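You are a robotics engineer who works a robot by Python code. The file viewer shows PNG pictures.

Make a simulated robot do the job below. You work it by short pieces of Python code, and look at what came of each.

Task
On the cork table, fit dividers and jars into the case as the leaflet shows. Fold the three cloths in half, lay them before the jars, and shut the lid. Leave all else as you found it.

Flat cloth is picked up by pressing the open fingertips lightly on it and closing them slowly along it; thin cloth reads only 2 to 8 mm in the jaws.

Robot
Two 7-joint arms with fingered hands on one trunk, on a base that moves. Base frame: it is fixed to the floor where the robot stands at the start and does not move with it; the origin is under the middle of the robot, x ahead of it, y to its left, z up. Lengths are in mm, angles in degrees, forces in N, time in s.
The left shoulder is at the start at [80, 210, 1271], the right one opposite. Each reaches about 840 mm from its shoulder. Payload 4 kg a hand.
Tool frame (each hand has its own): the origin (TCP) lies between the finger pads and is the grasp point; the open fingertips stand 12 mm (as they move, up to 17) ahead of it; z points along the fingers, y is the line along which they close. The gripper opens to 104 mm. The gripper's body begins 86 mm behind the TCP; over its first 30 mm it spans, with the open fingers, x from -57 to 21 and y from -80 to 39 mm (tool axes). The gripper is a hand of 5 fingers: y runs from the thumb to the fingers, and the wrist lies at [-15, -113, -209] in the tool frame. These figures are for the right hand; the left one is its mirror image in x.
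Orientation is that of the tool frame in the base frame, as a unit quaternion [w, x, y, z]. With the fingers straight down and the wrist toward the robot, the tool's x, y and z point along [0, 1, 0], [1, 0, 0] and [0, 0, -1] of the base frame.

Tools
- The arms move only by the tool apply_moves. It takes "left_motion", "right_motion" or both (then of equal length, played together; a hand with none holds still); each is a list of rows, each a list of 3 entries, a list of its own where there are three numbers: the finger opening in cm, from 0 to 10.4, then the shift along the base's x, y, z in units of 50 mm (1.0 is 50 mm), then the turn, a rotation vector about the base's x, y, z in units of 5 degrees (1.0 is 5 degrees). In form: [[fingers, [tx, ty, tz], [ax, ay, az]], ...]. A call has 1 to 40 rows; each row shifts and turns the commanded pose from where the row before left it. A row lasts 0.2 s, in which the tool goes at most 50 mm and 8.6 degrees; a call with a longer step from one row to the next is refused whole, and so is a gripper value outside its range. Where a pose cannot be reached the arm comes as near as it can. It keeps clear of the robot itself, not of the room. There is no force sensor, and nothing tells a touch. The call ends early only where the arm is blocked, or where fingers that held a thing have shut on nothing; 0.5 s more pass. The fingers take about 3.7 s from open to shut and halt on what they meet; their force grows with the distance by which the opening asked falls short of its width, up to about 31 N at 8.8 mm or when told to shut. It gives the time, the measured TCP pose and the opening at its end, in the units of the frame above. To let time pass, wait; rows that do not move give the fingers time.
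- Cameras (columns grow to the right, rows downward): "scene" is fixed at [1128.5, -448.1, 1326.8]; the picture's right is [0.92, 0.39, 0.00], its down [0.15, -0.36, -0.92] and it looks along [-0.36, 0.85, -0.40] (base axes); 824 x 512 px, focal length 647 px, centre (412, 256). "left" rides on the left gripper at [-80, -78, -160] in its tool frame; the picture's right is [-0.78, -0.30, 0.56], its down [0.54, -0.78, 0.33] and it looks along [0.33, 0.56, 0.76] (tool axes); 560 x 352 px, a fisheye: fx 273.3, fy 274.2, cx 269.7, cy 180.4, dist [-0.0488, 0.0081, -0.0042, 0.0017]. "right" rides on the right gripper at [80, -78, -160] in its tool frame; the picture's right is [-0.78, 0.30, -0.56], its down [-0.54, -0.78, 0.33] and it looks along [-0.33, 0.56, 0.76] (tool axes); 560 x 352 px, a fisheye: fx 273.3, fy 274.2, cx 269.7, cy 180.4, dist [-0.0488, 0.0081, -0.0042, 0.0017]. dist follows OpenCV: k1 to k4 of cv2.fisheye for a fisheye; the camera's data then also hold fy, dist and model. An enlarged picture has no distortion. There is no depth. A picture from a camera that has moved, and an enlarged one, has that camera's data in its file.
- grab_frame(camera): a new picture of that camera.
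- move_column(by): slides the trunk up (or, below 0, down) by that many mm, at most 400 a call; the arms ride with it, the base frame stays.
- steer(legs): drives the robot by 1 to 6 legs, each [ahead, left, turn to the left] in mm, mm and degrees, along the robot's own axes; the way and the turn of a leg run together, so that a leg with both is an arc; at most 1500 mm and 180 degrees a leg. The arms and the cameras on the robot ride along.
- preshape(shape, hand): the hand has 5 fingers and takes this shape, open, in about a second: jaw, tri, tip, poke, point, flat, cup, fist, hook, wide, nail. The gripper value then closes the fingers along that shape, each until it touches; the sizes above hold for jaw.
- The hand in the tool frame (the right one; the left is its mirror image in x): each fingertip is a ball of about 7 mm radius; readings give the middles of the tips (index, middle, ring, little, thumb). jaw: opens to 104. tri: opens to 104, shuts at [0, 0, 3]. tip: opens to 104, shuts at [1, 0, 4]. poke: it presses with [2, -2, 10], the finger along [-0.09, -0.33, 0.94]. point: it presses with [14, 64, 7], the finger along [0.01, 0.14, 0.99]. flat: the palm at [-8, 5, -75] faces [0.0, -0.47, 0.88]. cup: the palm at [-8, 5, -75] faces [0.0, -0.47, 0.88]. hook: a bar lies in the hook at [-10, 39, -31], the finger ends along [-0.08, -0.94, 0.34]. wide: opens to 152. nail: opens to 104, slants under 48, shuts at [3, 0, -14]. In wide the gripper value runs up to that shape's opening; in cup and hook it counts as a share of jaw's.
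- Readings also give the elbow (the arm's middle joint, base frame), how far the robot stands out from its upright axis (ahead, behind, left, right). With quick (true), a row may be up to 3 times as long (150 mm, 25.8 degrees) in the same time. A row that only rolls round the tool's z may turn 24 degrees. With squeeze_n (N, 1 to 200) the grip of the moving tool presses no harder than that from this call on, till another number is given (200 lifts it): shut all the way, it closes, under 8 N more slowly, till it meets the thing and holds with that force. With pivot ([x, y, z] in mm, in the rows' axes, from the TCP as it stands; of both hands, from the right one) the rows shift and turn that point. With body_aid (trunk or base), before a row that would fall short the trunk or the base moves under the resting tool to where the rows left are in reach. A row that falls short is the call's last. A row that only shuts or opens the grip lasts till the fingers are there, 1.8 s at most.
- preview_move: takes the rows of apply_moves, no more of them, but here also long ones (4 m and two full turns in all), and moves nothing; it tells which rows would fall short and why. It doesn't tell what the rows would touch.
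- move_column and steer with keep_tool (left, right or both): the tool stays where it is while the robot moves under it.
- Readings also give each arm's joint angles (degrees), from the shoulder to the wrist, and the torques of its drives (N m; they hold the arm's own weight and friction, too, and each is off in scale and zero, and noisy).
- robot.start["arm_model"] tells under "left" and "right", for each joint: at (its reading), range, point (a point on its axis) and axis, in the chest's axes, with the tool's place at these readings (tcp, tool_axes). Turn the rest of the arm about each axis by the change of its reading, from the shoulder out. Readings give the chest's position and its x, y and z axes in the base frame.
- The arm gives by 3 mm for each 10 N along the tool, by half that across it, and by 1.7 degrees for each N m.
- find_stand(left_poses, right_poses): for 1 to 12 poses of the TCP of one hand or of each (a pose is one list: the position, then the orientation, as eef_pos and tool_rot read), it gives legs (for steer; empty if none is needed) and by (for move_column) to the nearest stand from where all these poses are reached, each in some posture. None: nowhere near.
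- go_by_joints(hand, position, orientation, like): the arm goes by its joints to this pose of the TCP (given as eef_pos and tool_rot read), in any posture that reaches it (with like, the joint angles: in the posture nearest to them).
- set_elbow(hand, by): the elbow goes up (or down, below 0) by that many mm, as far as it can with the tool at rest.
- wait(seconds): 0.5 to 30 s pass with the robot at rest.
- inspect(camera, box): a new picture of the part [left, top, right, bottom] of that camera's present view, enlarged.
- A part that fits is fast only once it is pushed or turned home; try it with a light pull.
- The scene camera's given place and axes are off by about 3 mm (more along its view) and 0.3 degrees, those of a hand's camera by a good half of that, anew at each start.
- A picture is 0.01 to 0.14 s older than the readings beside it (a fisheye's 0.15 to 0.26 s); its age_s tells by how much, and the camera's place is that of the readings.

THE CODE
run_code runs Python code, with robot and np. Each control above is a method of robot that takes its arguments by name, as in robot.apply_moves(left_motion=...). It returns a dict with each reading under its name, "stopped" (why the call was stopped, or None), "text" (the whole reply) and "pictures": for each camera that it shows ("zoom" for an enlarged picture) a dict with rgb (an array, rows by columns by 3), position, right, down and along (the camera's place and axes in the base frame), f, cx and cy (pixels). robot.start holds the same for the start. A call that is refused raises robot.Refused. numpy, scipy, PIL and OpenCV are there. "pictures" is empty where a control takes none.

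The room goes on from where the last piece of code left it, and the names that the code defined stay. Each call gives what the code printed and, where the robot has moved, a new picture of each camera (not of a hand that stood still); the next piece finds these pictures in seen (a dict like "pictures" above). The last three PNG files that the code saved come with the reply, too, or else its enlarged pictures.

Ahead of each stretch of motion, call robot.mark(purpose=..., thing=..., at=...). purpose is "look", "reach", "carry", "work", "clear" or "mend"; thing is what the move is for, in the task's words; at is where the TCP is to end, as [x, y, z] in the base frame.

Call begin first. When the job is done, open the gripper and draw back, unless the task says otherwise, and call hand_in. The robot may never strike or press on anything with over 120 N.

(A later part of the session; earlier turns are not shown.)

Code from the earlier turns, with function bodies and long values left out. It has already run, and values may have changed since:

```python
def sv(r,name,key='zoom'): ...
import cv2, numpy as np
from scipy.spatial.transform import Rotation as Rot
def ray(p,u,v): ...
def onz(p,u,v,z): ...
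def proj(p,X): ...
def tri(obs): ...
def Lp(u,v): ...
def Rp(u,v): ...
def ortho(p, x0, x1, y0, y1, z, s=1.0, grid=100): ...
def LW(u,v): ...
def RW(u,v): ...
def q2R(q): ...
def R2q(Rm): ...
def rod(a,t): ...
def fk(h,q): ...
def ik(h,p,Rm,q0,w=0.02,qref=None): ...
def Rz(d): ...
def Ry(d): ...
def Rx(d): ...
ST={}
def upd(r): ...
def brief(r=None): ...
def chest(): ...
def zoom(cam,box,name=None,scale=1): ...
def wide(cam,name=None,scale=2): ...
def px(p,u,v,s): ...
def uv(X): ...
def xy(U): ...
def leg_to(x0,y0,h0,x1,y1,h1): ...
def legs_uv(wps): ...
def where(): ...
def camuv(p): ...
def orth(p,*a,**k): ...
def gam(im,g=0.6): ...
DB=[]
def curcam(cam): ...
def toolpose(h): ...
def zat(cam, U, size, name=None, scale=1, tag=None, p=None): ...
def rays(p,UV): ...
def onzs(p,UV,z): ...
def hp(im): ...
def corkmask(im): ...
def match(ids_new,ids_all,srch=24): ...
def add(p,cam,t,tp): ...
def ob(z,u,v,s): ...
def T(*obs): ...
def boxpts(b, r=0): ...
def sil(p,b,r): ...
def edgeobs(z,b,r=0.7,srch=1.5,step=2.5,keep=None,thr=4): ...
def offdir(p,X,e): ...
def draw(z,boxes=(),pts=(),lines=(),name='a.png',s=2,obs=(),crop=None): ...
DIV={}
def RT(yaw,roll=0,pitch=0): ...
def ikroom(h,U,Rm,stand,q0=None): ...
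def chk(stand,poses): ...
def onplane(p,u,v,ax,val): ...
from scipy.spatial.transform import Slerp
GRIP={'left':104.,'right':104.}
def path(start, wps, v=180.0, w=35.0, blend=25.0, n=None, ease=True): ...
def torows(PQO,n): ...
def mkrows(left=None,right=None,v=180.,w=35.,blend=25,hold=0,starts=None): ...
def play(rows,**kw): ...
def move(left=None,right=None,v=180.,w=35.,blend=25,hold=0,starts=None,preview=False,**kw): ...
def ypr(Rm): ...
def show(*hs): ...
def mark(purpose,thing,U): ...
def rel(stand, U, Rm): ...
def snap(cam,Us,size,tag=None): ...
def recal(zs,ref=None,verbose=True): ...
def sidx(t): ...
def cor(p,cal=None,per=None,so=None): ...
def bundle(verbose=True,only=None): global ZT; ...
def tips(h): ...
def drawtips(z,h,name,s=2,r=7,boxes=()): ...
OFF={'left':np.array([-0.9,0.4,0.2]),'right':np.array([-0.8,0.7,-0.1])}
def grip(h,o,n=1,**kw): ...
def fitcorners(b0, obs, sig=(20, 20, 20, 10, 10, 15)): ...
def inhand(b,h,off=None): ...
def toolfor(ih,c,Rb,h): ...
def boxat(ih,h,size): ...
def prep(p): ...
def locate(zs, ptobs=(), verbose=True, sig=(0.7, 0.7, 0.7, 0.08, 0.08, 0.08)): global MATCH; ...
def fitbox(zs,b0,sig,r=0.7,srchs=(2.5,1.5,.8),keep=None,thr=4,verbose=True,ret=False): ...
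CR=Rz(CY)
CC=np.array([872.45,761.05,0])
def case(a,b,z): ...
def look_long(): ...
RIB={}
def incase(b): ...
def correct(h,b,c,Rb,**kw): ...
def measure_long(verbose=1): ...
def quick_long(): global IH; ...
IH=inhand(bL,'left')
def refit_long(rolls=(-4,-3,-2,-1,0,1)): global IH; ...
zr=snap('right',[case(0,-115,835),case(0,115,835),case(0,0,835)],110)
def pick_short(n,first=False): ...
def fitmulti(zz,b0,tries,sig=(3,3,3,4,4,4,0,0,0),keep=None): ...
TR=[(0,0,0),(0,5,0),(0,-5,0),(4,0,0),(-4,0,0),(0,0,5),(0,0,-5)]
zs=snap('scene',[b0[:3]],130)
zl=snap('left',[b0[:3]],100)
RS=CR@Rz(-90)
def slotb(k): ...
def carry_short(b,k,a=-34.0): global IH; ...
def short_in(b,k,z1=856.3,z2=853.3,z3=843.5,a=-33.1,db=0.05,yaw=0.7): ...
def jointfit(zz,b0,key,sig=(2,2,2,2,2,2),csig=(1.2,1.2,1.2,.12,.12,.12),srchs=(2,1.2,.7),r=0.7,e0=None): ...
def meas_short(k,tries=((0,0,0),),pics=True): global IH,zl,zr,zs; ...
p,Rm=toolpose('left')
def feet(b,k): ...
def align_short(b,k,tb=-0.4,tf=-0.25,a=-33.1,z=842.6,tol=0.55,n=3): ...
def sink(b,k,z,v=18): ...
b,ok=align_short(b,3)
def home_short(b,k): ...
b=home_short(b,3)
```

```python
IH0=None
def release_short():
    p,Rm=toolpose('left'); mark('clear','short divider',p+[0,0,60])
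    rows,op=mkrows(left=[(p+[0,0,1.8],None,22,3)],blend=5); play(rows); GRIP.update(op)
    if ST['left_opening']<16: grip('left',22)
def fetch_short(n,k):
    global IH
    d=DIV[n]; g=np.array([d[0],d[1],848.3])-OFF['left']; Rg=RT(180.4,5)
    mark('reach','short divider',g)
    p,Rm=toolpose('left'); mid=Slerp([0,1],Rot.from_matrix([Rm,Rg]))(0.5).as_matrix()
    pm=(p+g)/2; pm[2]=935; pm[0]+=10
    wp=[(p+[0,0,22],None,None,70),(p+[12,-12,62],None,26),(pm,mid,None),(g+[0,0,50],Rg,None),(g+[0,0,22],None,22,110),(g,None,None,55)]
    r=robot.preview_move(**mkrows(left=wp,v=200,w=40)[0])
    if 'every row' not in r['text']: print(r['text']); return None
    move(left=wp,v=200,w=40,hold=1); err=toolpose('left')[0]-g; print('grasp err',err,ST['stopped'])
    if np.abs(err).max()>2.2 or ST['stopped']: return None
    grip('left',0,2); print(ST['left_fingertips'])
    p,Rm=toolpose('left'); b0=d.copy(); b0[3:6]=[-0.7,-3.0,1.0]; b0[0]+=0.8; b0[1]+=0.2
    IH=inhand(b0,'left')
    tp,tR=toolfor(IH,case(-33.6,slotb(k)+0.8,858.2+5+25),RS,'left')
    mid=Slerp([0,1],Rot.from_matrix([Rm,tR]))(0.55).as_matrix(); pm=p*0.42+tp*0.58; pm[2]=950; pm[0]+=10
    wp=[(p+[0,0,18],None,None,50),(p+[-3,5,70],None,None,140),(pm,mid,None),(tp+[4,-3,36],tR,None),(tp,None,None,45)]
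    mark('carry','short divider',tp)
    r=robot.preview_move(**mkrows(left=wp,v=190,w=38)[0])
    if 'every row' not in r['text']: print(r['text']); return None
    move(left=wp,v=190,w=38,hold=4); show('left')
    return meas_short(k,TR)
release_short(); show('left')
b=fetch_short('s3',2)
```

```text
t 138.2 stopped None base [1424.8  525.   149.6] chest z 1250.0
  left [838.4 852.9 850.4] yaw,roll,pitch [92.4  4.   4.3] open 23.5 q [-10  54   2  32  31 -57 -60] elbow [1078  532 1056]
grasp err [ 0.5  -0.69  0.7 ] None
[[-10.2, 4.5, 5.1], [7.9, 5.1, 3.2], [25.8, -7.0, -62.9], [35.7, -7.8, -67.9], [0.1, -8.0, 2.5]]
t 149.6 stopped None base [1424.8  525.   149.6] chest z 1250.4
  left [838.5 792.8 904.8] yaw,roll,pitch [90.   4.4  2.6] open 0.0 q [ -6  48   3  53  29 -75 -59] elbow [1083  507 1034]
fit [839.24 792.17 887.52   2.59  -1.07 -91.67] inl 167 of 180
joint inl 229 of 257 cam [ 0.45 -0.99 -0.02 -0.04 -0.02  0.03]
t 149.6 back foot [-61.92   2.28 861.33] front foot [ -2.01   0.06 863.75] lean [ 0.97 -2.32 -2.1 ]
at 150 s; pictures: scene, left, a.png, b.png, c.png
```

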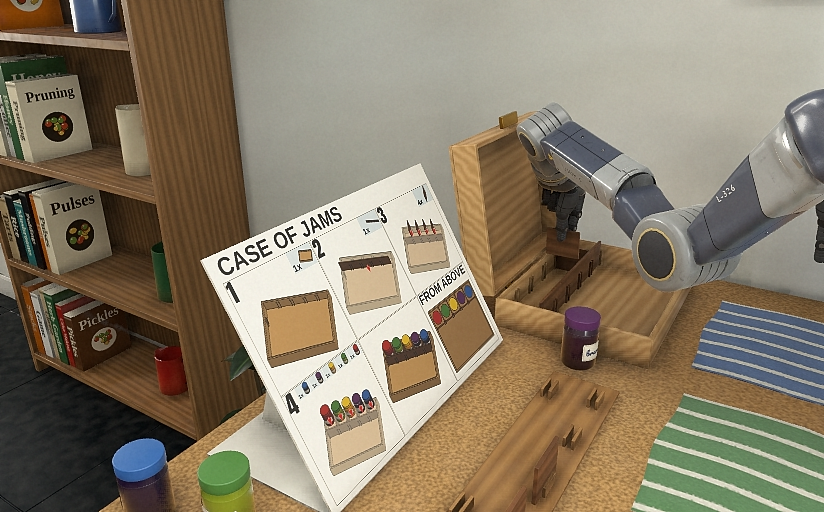

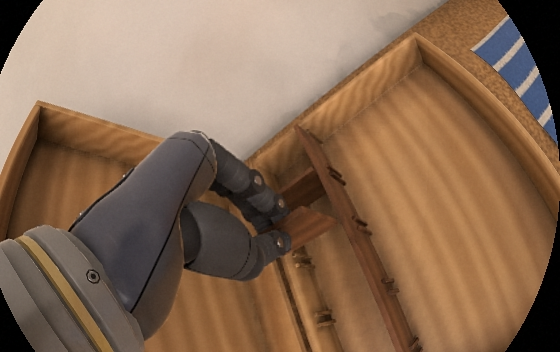

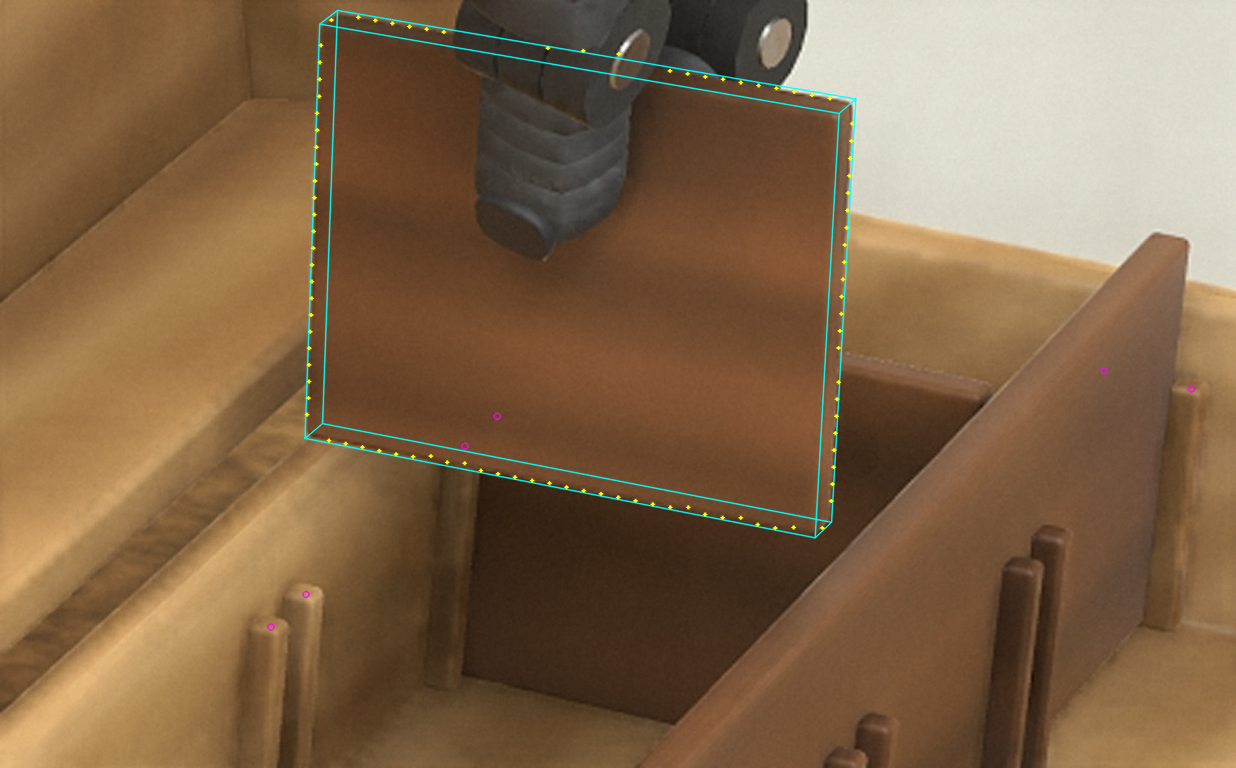

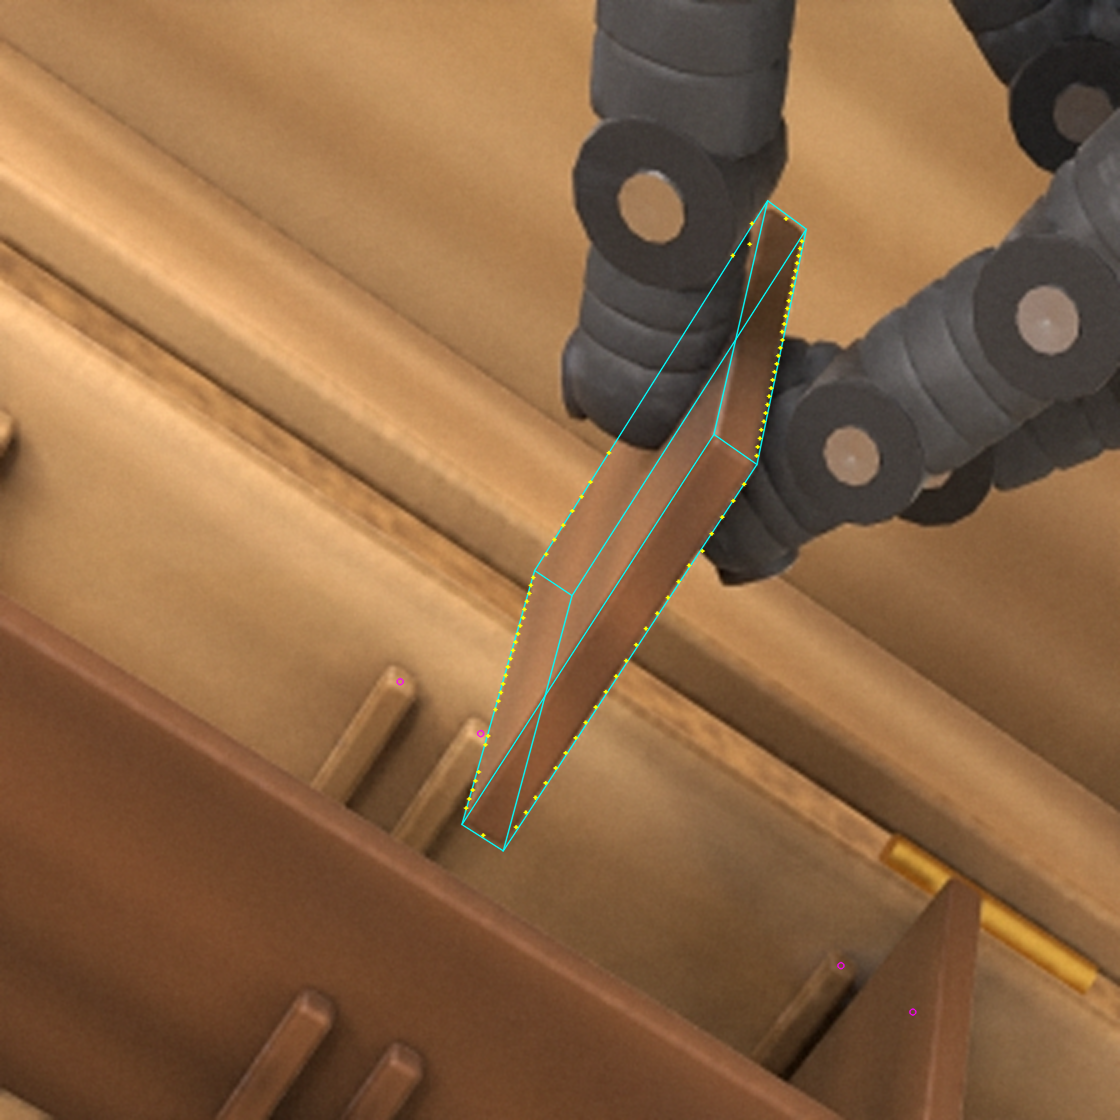

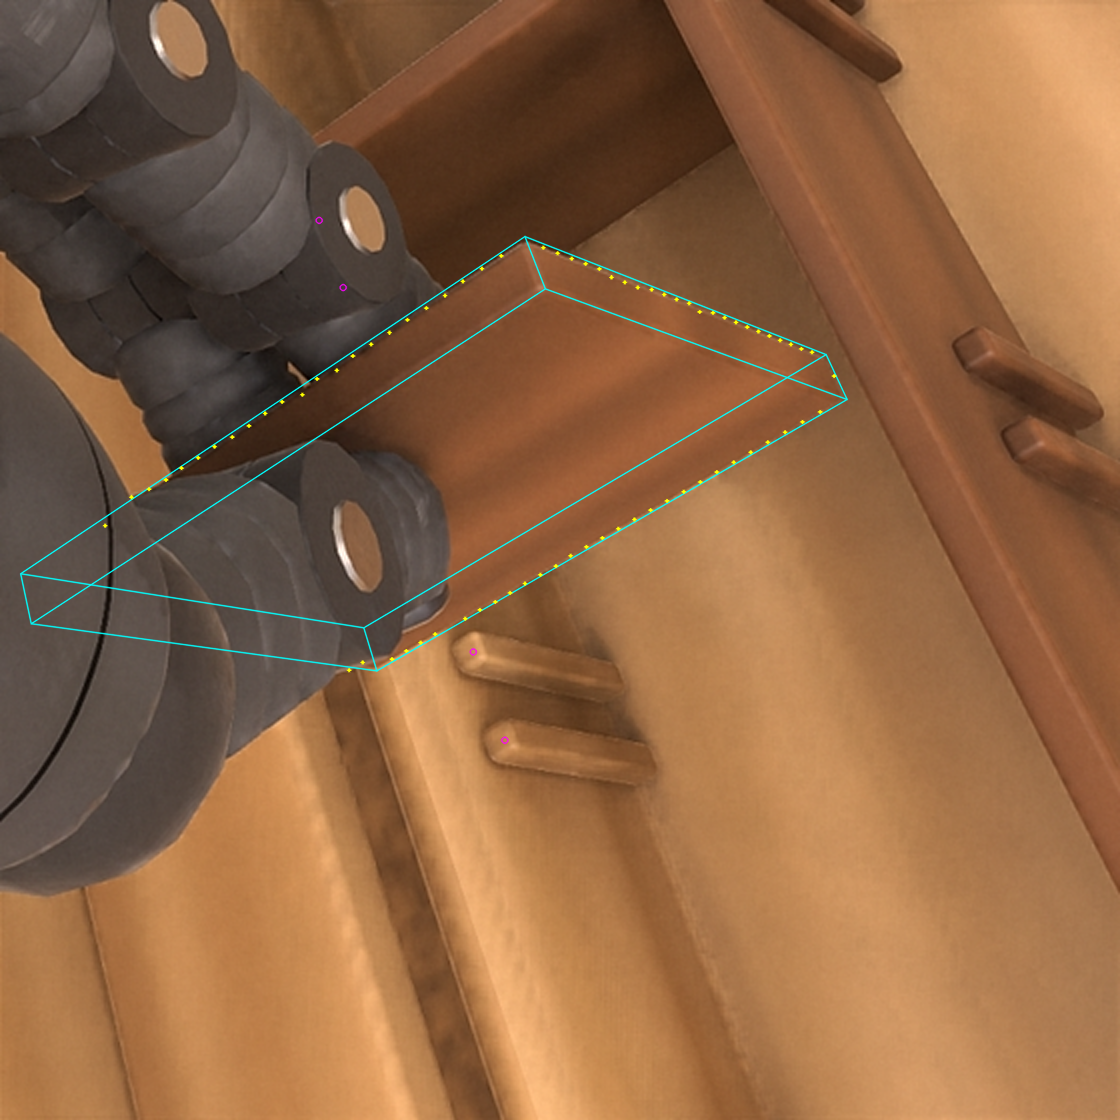

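```python
def ribpos(obs,k):
    P=np.array([CR.T@(onz(cor(DB[o[0]]),o[1],o[2],840.2)-CC)-[0,slotb(k),0] for o in obs]); print(P[:,:2].tolist().__repr__() if False else P[:,:2].round(2).tolist(),'mean',P.mean(0)[:2]); return P.mean(0)
ribpos([ob(zr[0],311,1003,2),ob(zr[0],402,1056,2)],2); ribpos([ob(zl[0],972,347,2),ob(zl[0],1022,438,2)],2); ribpos([ob(zl[0],470,653,2),ob(zl[0],502,742,2)],2)
def short_in(b,k,a=-33.2,tb=-0.45,tf=-0.3):
    Rt=Rz(np.degrees((tf-tb)/60))@RS; bb=slotb(k)+(tb+tf)/2
    w=[(*correct('left',b,case(a-0.7,bb,860+25),Rt),None,8),(*correct('left',b,case(a-0.7,bb,856.3+25),Rt),None,14),(*correct('left',b,case(a,bb,853+25),Rt),None,10),(*correct('left',b,case(a,bb,843+25),Rt),None,18)]
    mark('work','short divider',w[-1][0]-[0,0,35])
    move(left=w,w=6,hold=3,blend=5); print('tool err',toolpose('left')[0]-w[-1][0])
    return meas_short(k,TR[:5])
b=short_in(b,2)
```

```text
[[5.2, -6.01], [4.97, 4.73]] mean [ 5.08 -0.64]
[[4.84, 5.41], [4.81, -5.28]] mean [4.82 0.06]
[[-62.45, 4.88], [-62.42, -5.81]] mean [-62.44  -0.46]
tool err [ 0.27 -0.44  0.01]
fit [839.46 790.78 868.02   0.3    0.24 -89.26] inl 127 of 147
joint inl 185 of 214 cam [ 0.79 -1.25 -0.18 -0.05 -0.06  0.03]
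t 152.1 back foot [-62.78  -0.65 843.03] front foot [ -2.78  -0.31 843.03] lean [ 0.36 -0.    0.33]
at 152 s; pictures: scene, left, a.png, b.png, c.png
```

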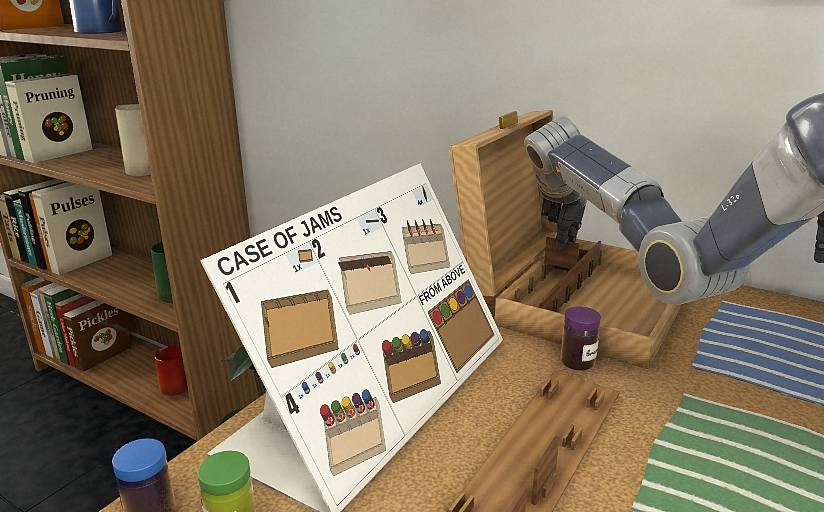

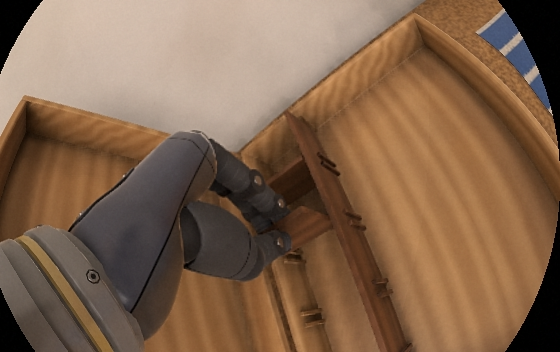

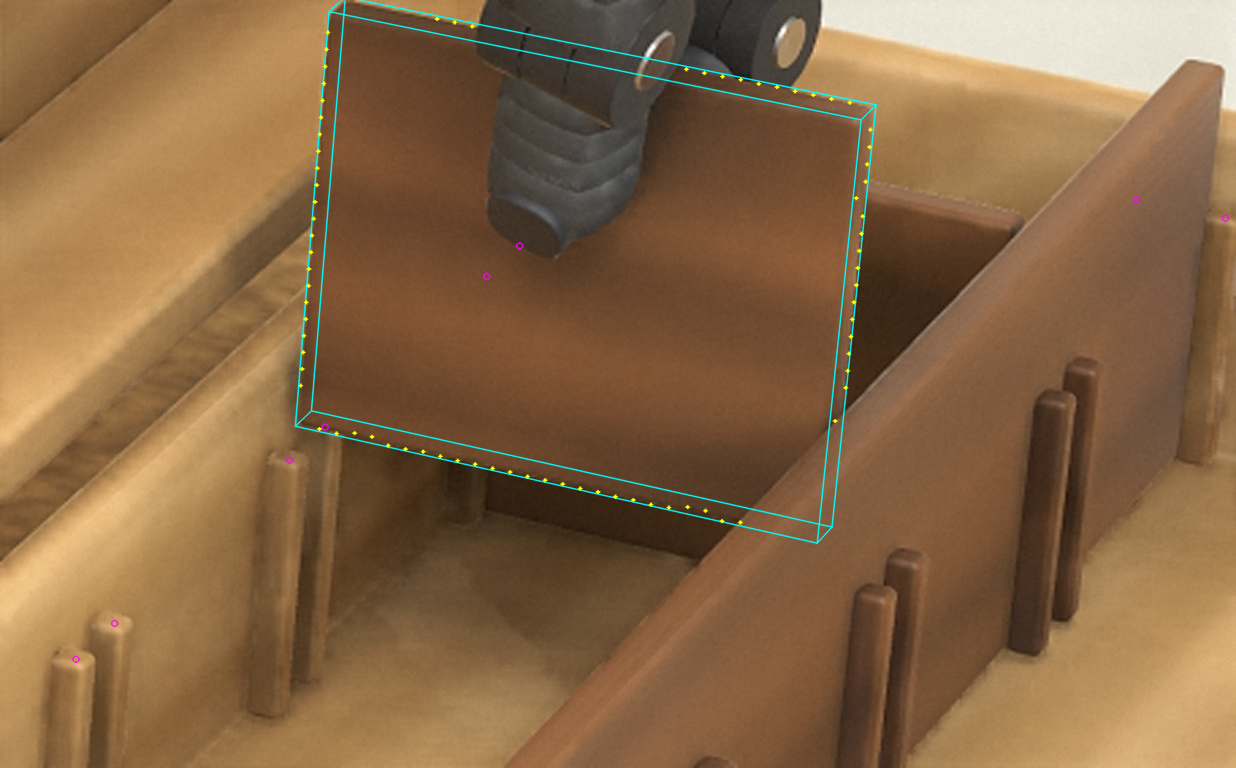

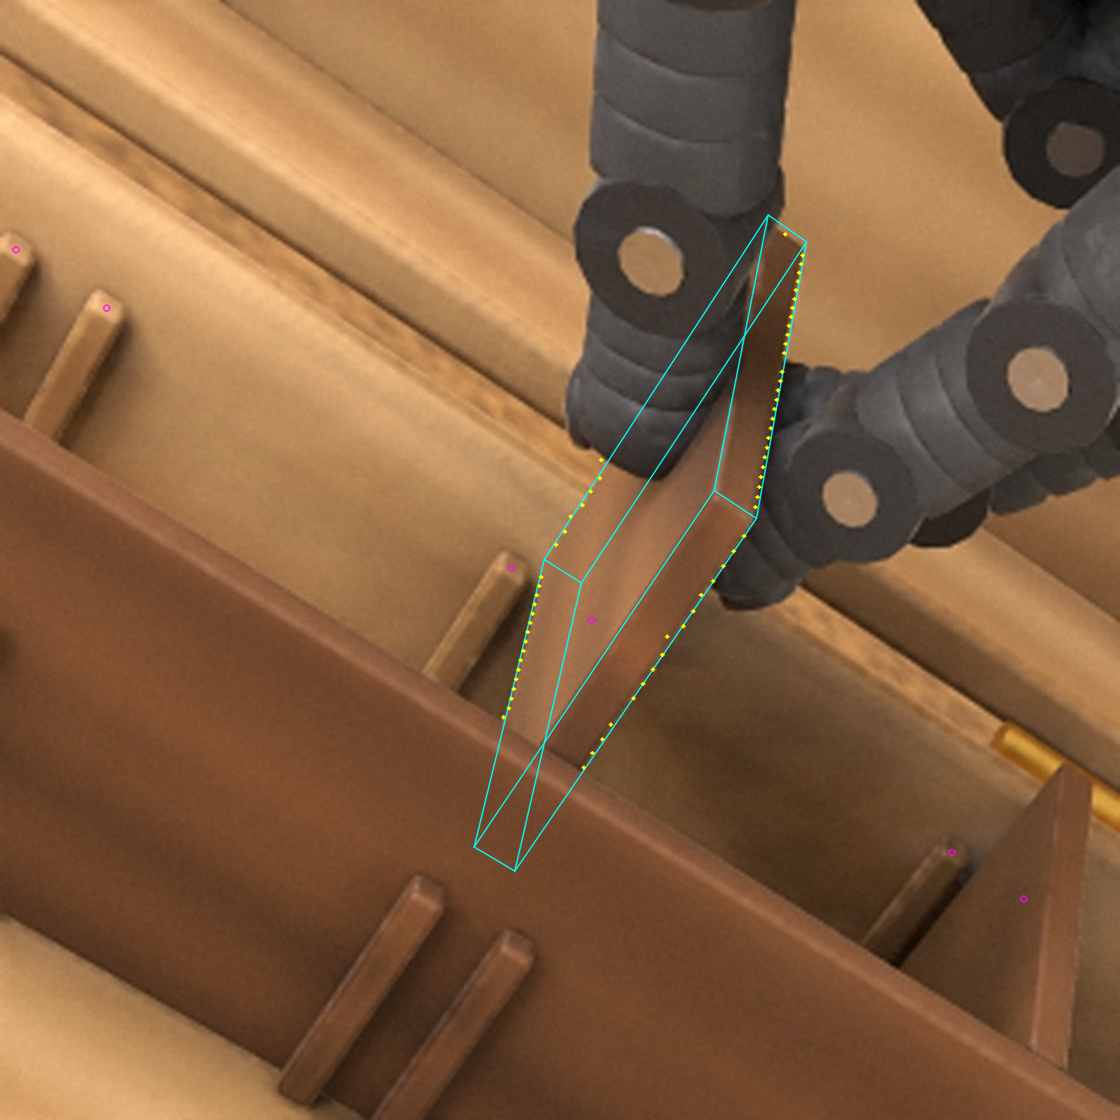

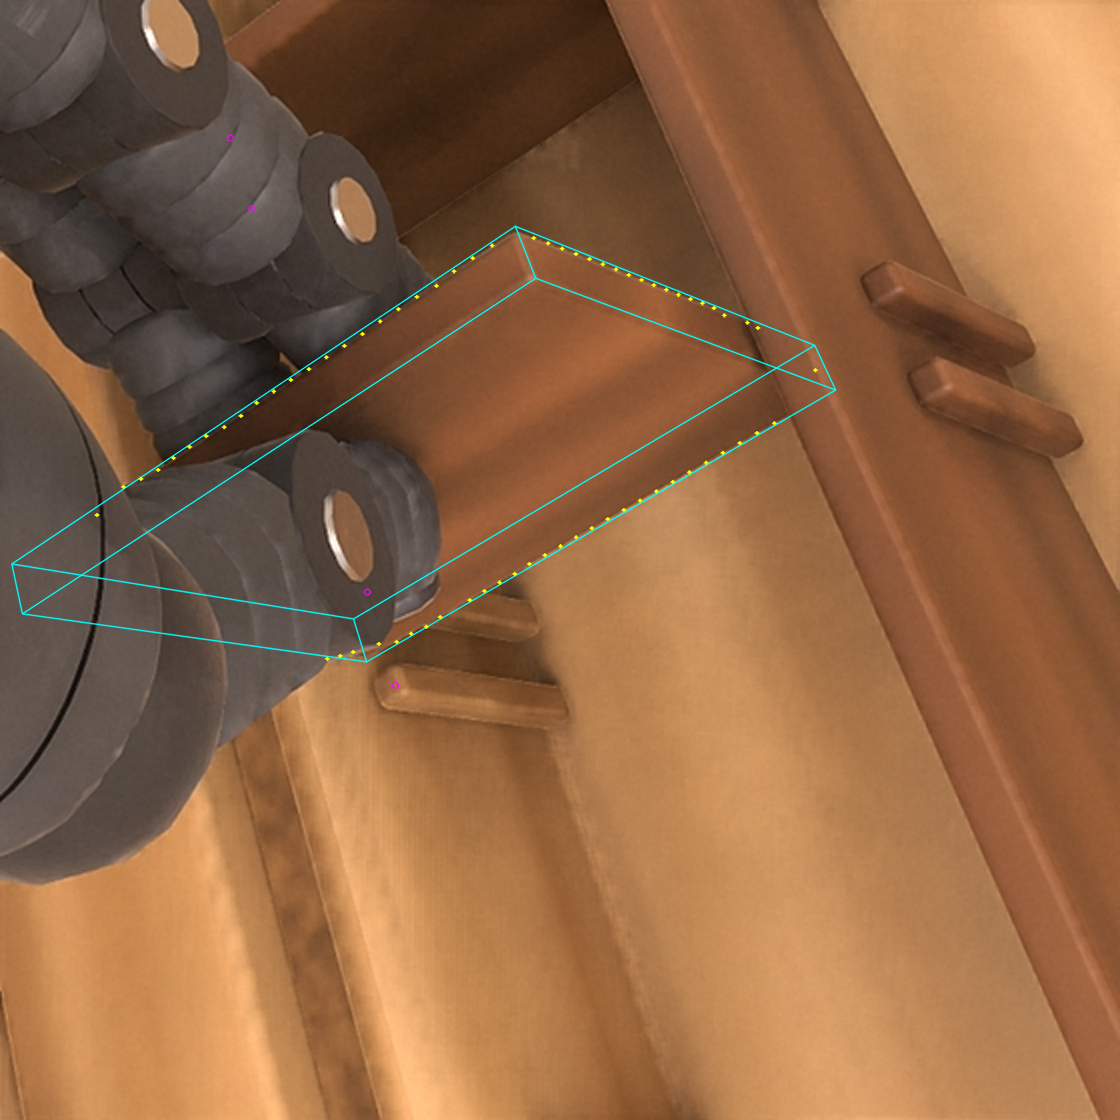

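```python
def enter_and_home(b,k):
    f0,f1=feet(b,k); p,Rm=toolpose('left')
    move(left=[(p+[0,0,835-(f0[2]+f1[2])/2],None,None,18)],hold=3,blend=5)
    b=meas_short(k,TR[:5]); f0,f1=feet(b,k)
    if max(f0[2],f1[2])<837.5: return home_short(b,k),True
    return b,False
b,ok=enter_and_home(b,2); print(ok)
draw(zs[0],[b],RIB.values(),name='a.png',s=1.5);
```

```text
fit [839.82 790.54 860.01  -0.08  -1.12 -90.29] inl 109 of 126
joint inl 162 of 191 cam [ 0.84 -1.34 -0.04 -0.06 -0.05  0.03]
t 153.4 back foot [-62.17  -0.85 834.72] front foot [ -2.17  -1.56 835.32] lean [-0.74 -0.58 -0.69]
tool short by [-0.46  0.32  1.92]
fit [839.25 791.7  833.26   1.07  -0.2  -90.99] inl 60 of 92
joint inl 91 of 135 cam [ 1.33  0.5  -2.78  0.14  0.03 -0.02]
t 155.3 back foot [-62.57   0.73 808.08] front foot [ -2.59  -0.87 808.79] lean [-0.12 -0.68 -1.53]
True
at 155 s; pictures: scene, left, b.png, c.png, a.png
```

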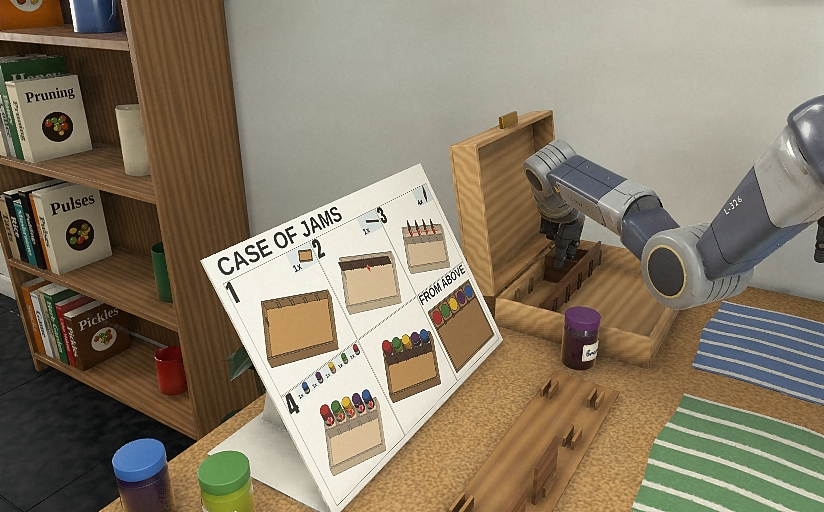

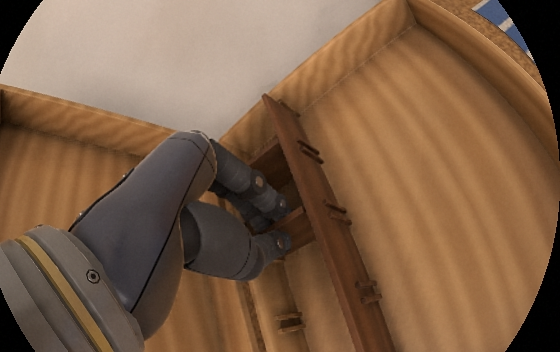

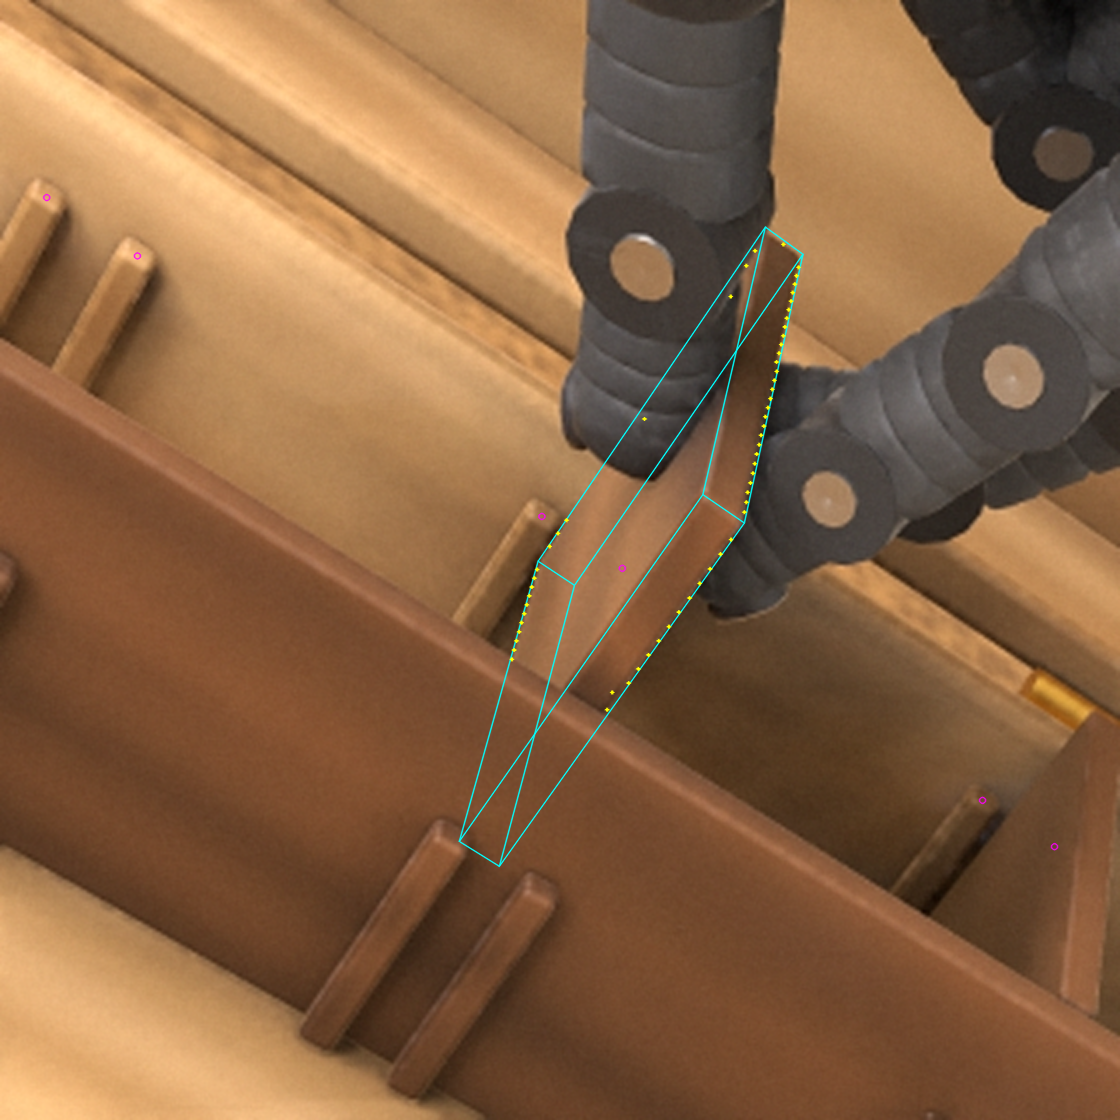

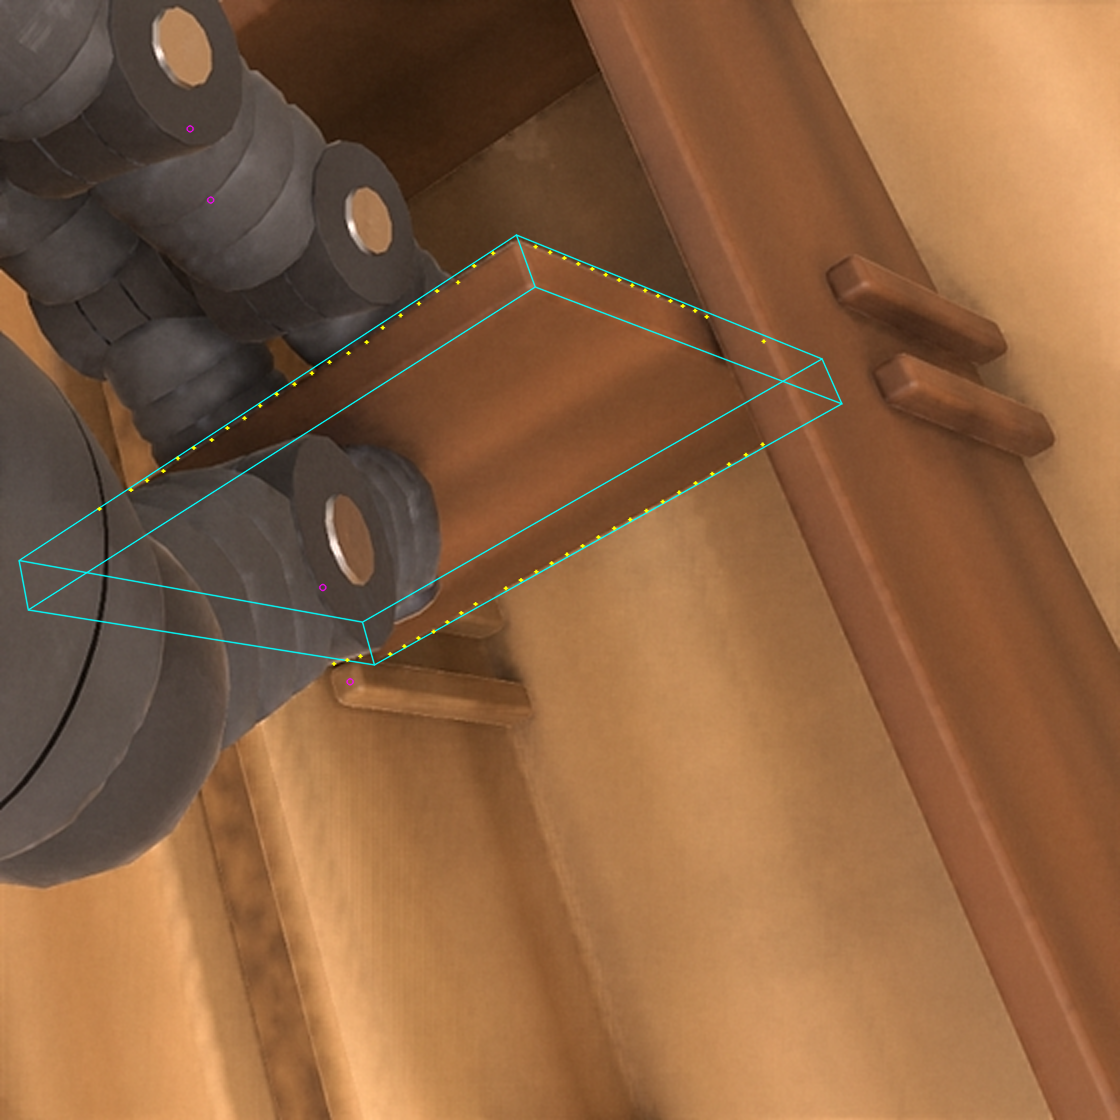

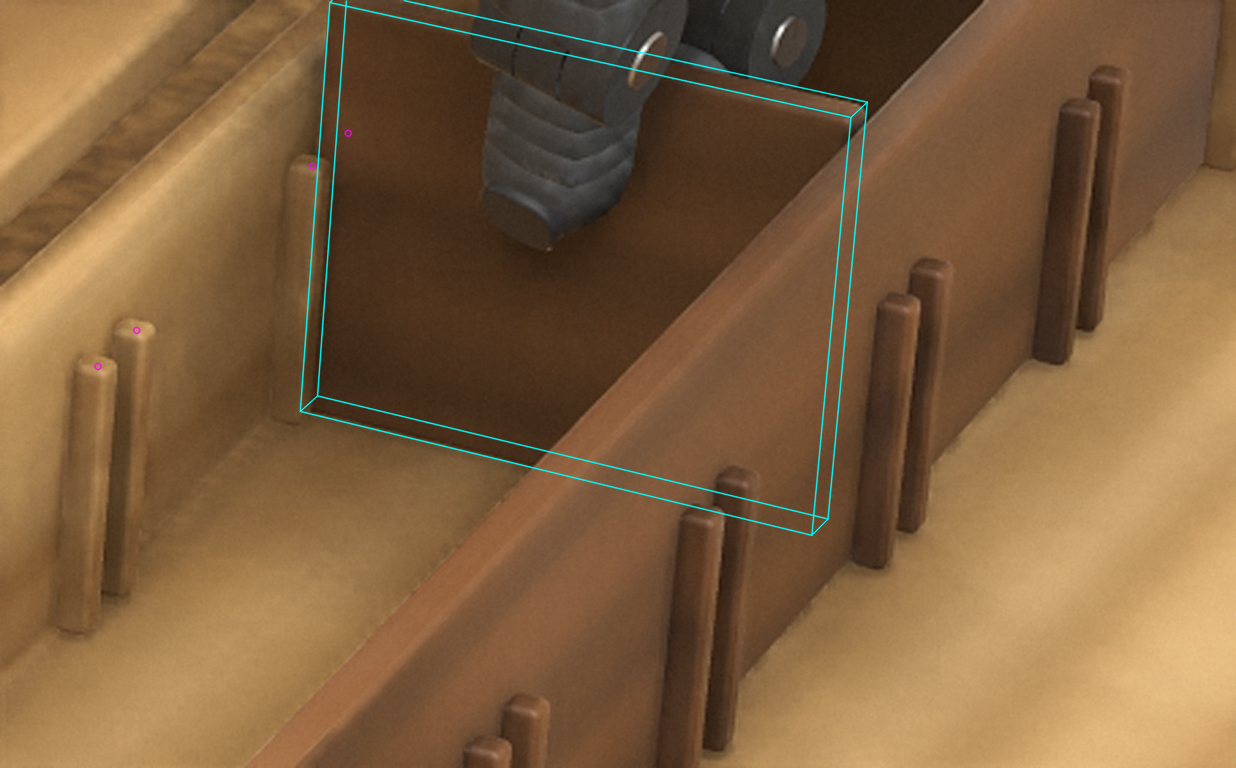

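```python
release_short()
b=fetch_short('s2',1)
```

```text
grasp err [-0.61  0.32  0.  ] None
[[-6.7, 7.0, 4.1], [7.5, 6.7, 3.7], [24.4, -8.6, -62.3], [36.5, -7.8, -67.6], [0.0, -6.4, 1.6]]
t 170.1 stopped None base [1424.8  525.   149.6] chest z 1250.1
  left [840.7 732.2 905.2] yaw,roll,pitch [89.9  4.3  2.8] open 0.2 q [ -3  41   9  64  28 -83 -64] elbow [1101  488 1012]
fit [838.78 732.48 888.39  -0.75  -0.02 -91.35] inl 102 of 196
joint inl 185 of 271 cam [ 0.22 -0.62 -0.61  0.08 -0.06 -0.08]
t 170.1 back foot [-64.15   2.18 863.85] front foot [ -4.17   0.78 863.08] lean [-0.62  0.74 -1.33]
at 170 s; pictures: scene, left, a.png, b.png, c.png
```

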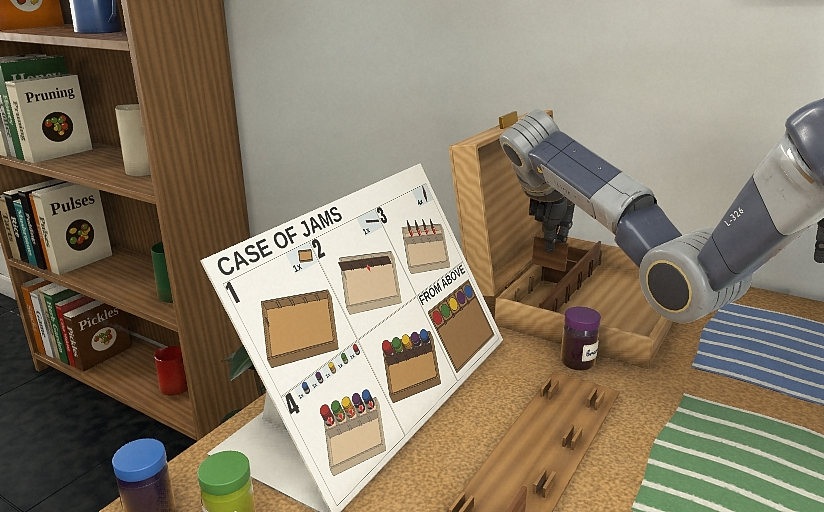

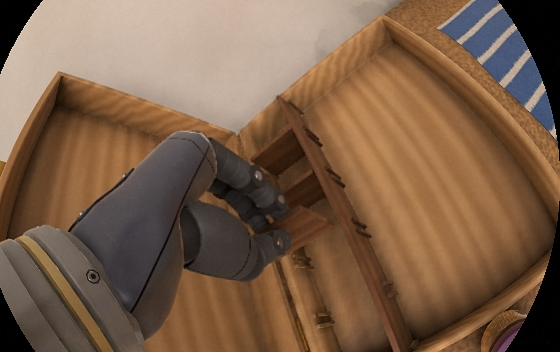

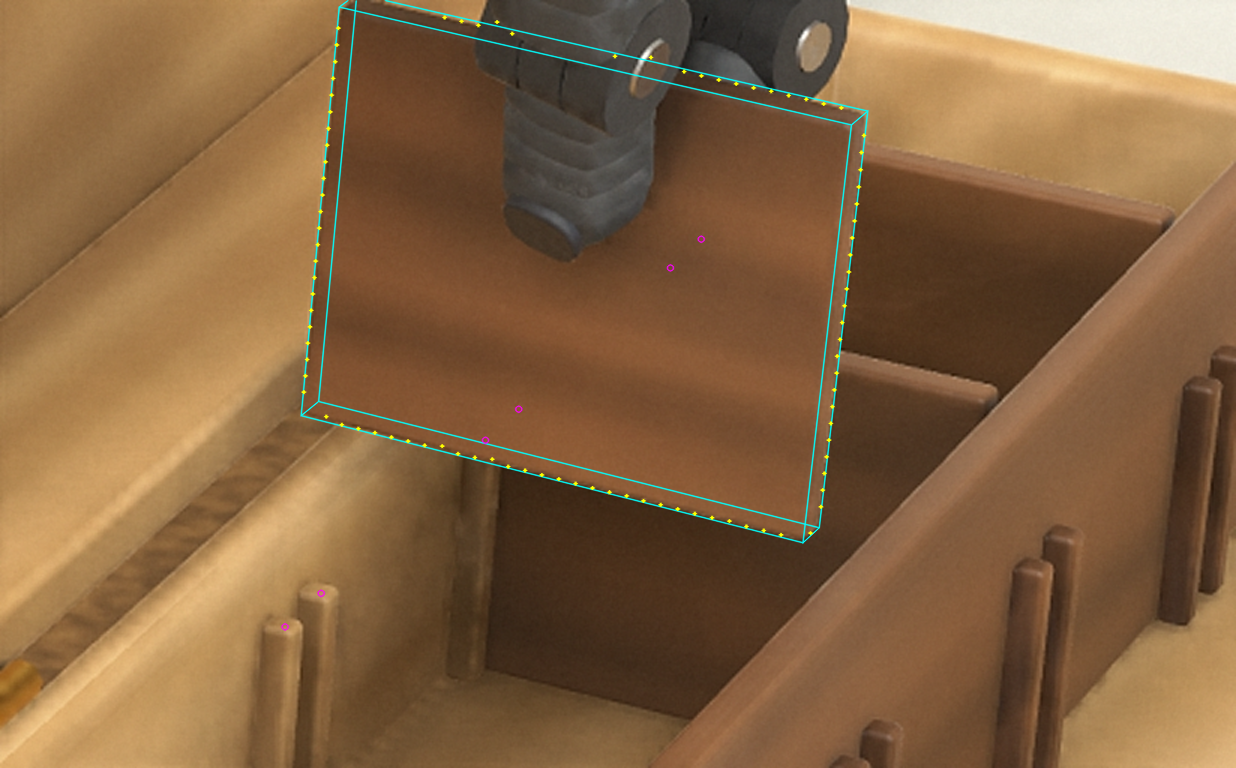

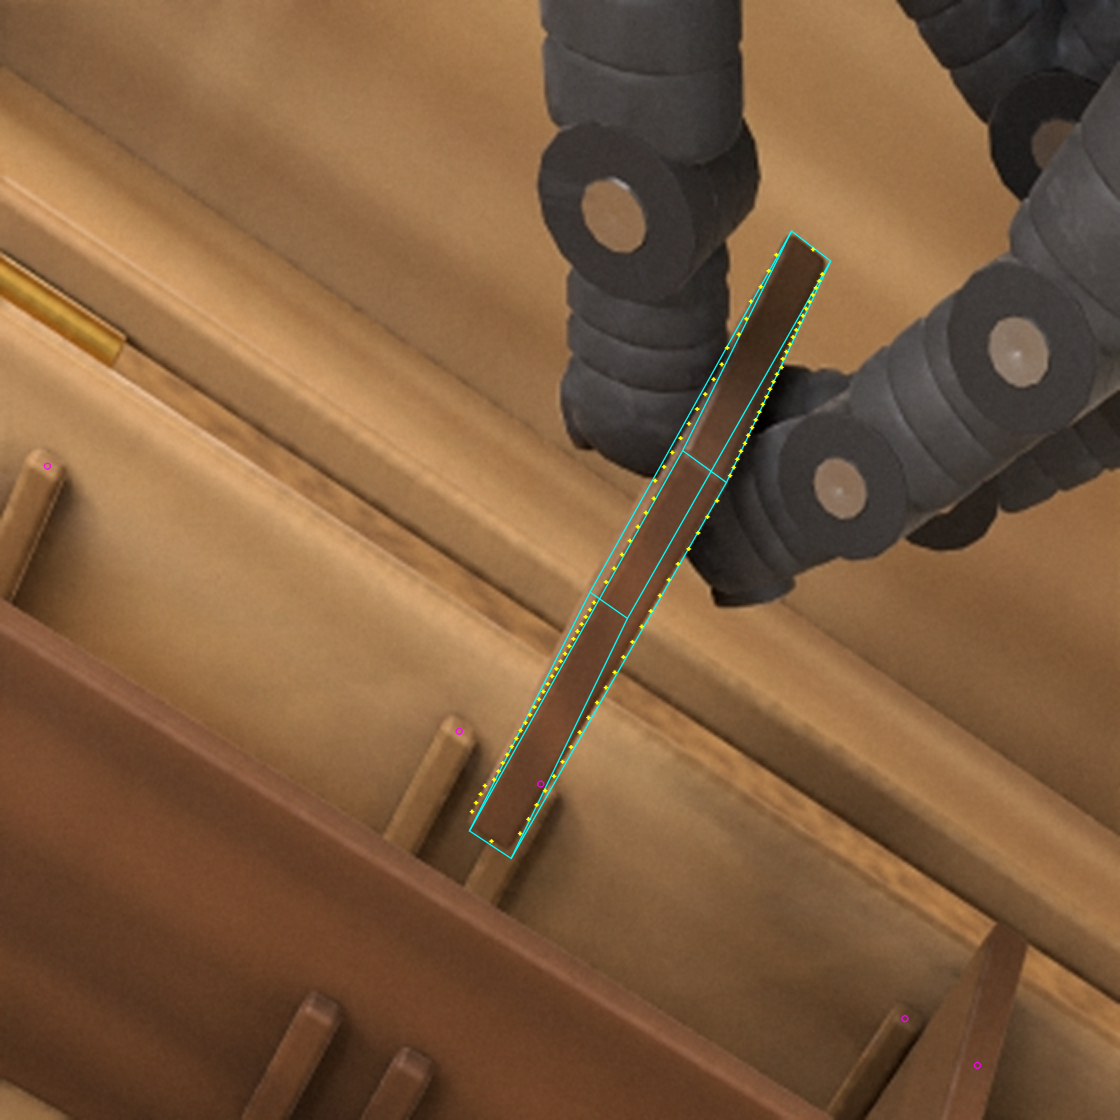

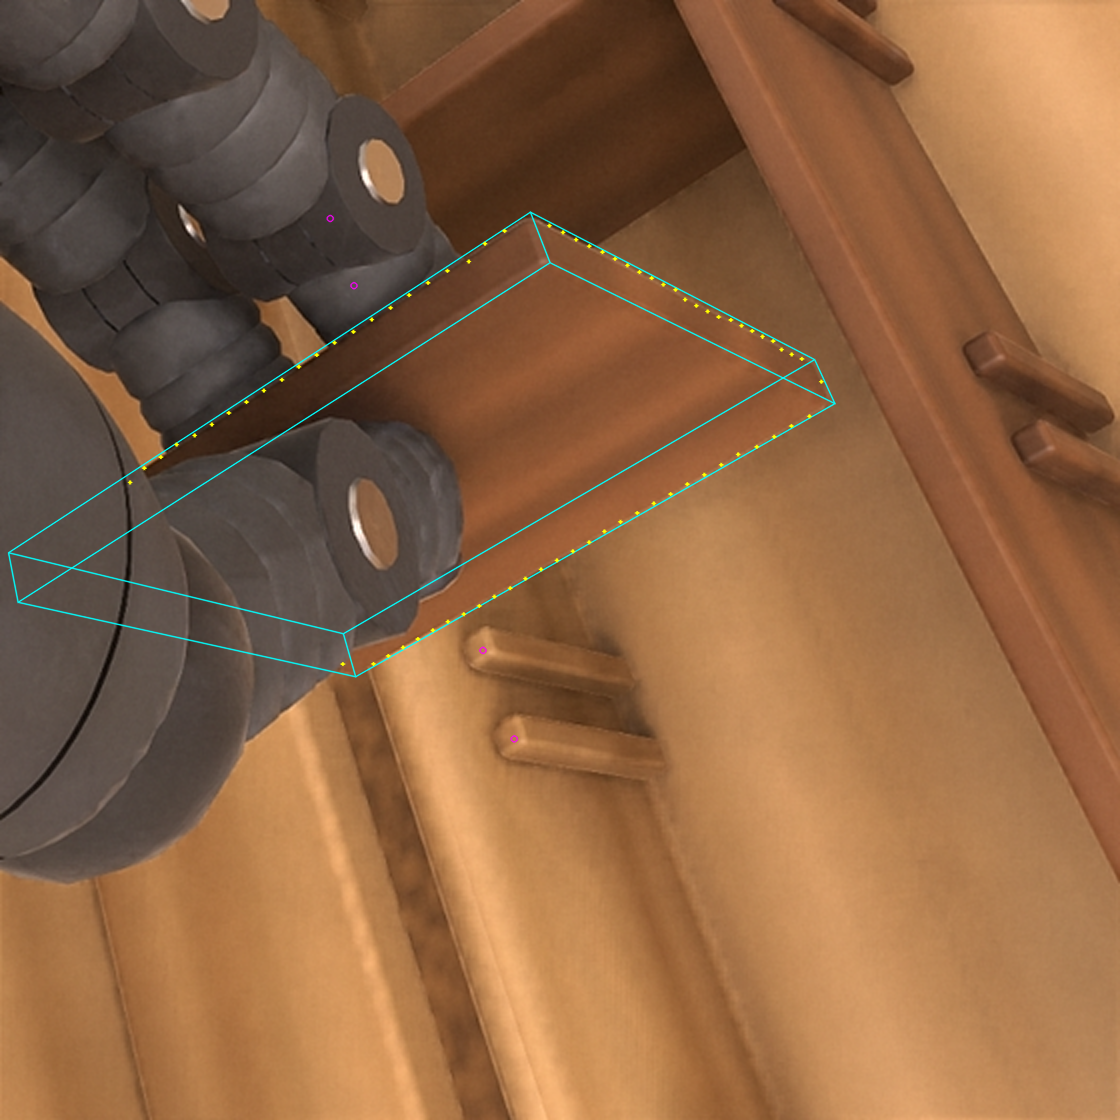

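```python
ribpos([ob(zr[0],320,1005,2),ob(zr[0],412,1060,2)],1); ribpos([ob(zl[0],982,353,2),ob(zl[0],1033,444,2)],1); ribpos([ob(zl[0],481,649,2),ob(zl[0],512,738,2)],1)
b=short_in(b,1,a=-33.3,tb=-0.4,tf=-0.4)
```

```text
[[4.99, -6.64], [4.99, 3.95]] mean [ 4.99 -1.35]
[[4.65, 4.61], [4.74, -6.09]] mean [ 4.69 -0.74]
[[-62.16, 5.07], [-62.22, -5.56]] mean [-62.19  -0.25]
tool err [ 0.77 -0.57  0.14]
fit [839.88 729.08 868.59  -0.87  -0.33 -89.14] inl 122 of 156
joint inl 185 of 224 cam [ 1.   -1.64  0.96 -0.11  0.02 -0.03]
t 172.6 back foot [-62.97  -2.1  843.79] front foot [ -2.97  -1.6  843.38] lean [-0.73  0.38  0.48]
at 173 s; pictures: scene, left, a.png, b.png, c.png
```

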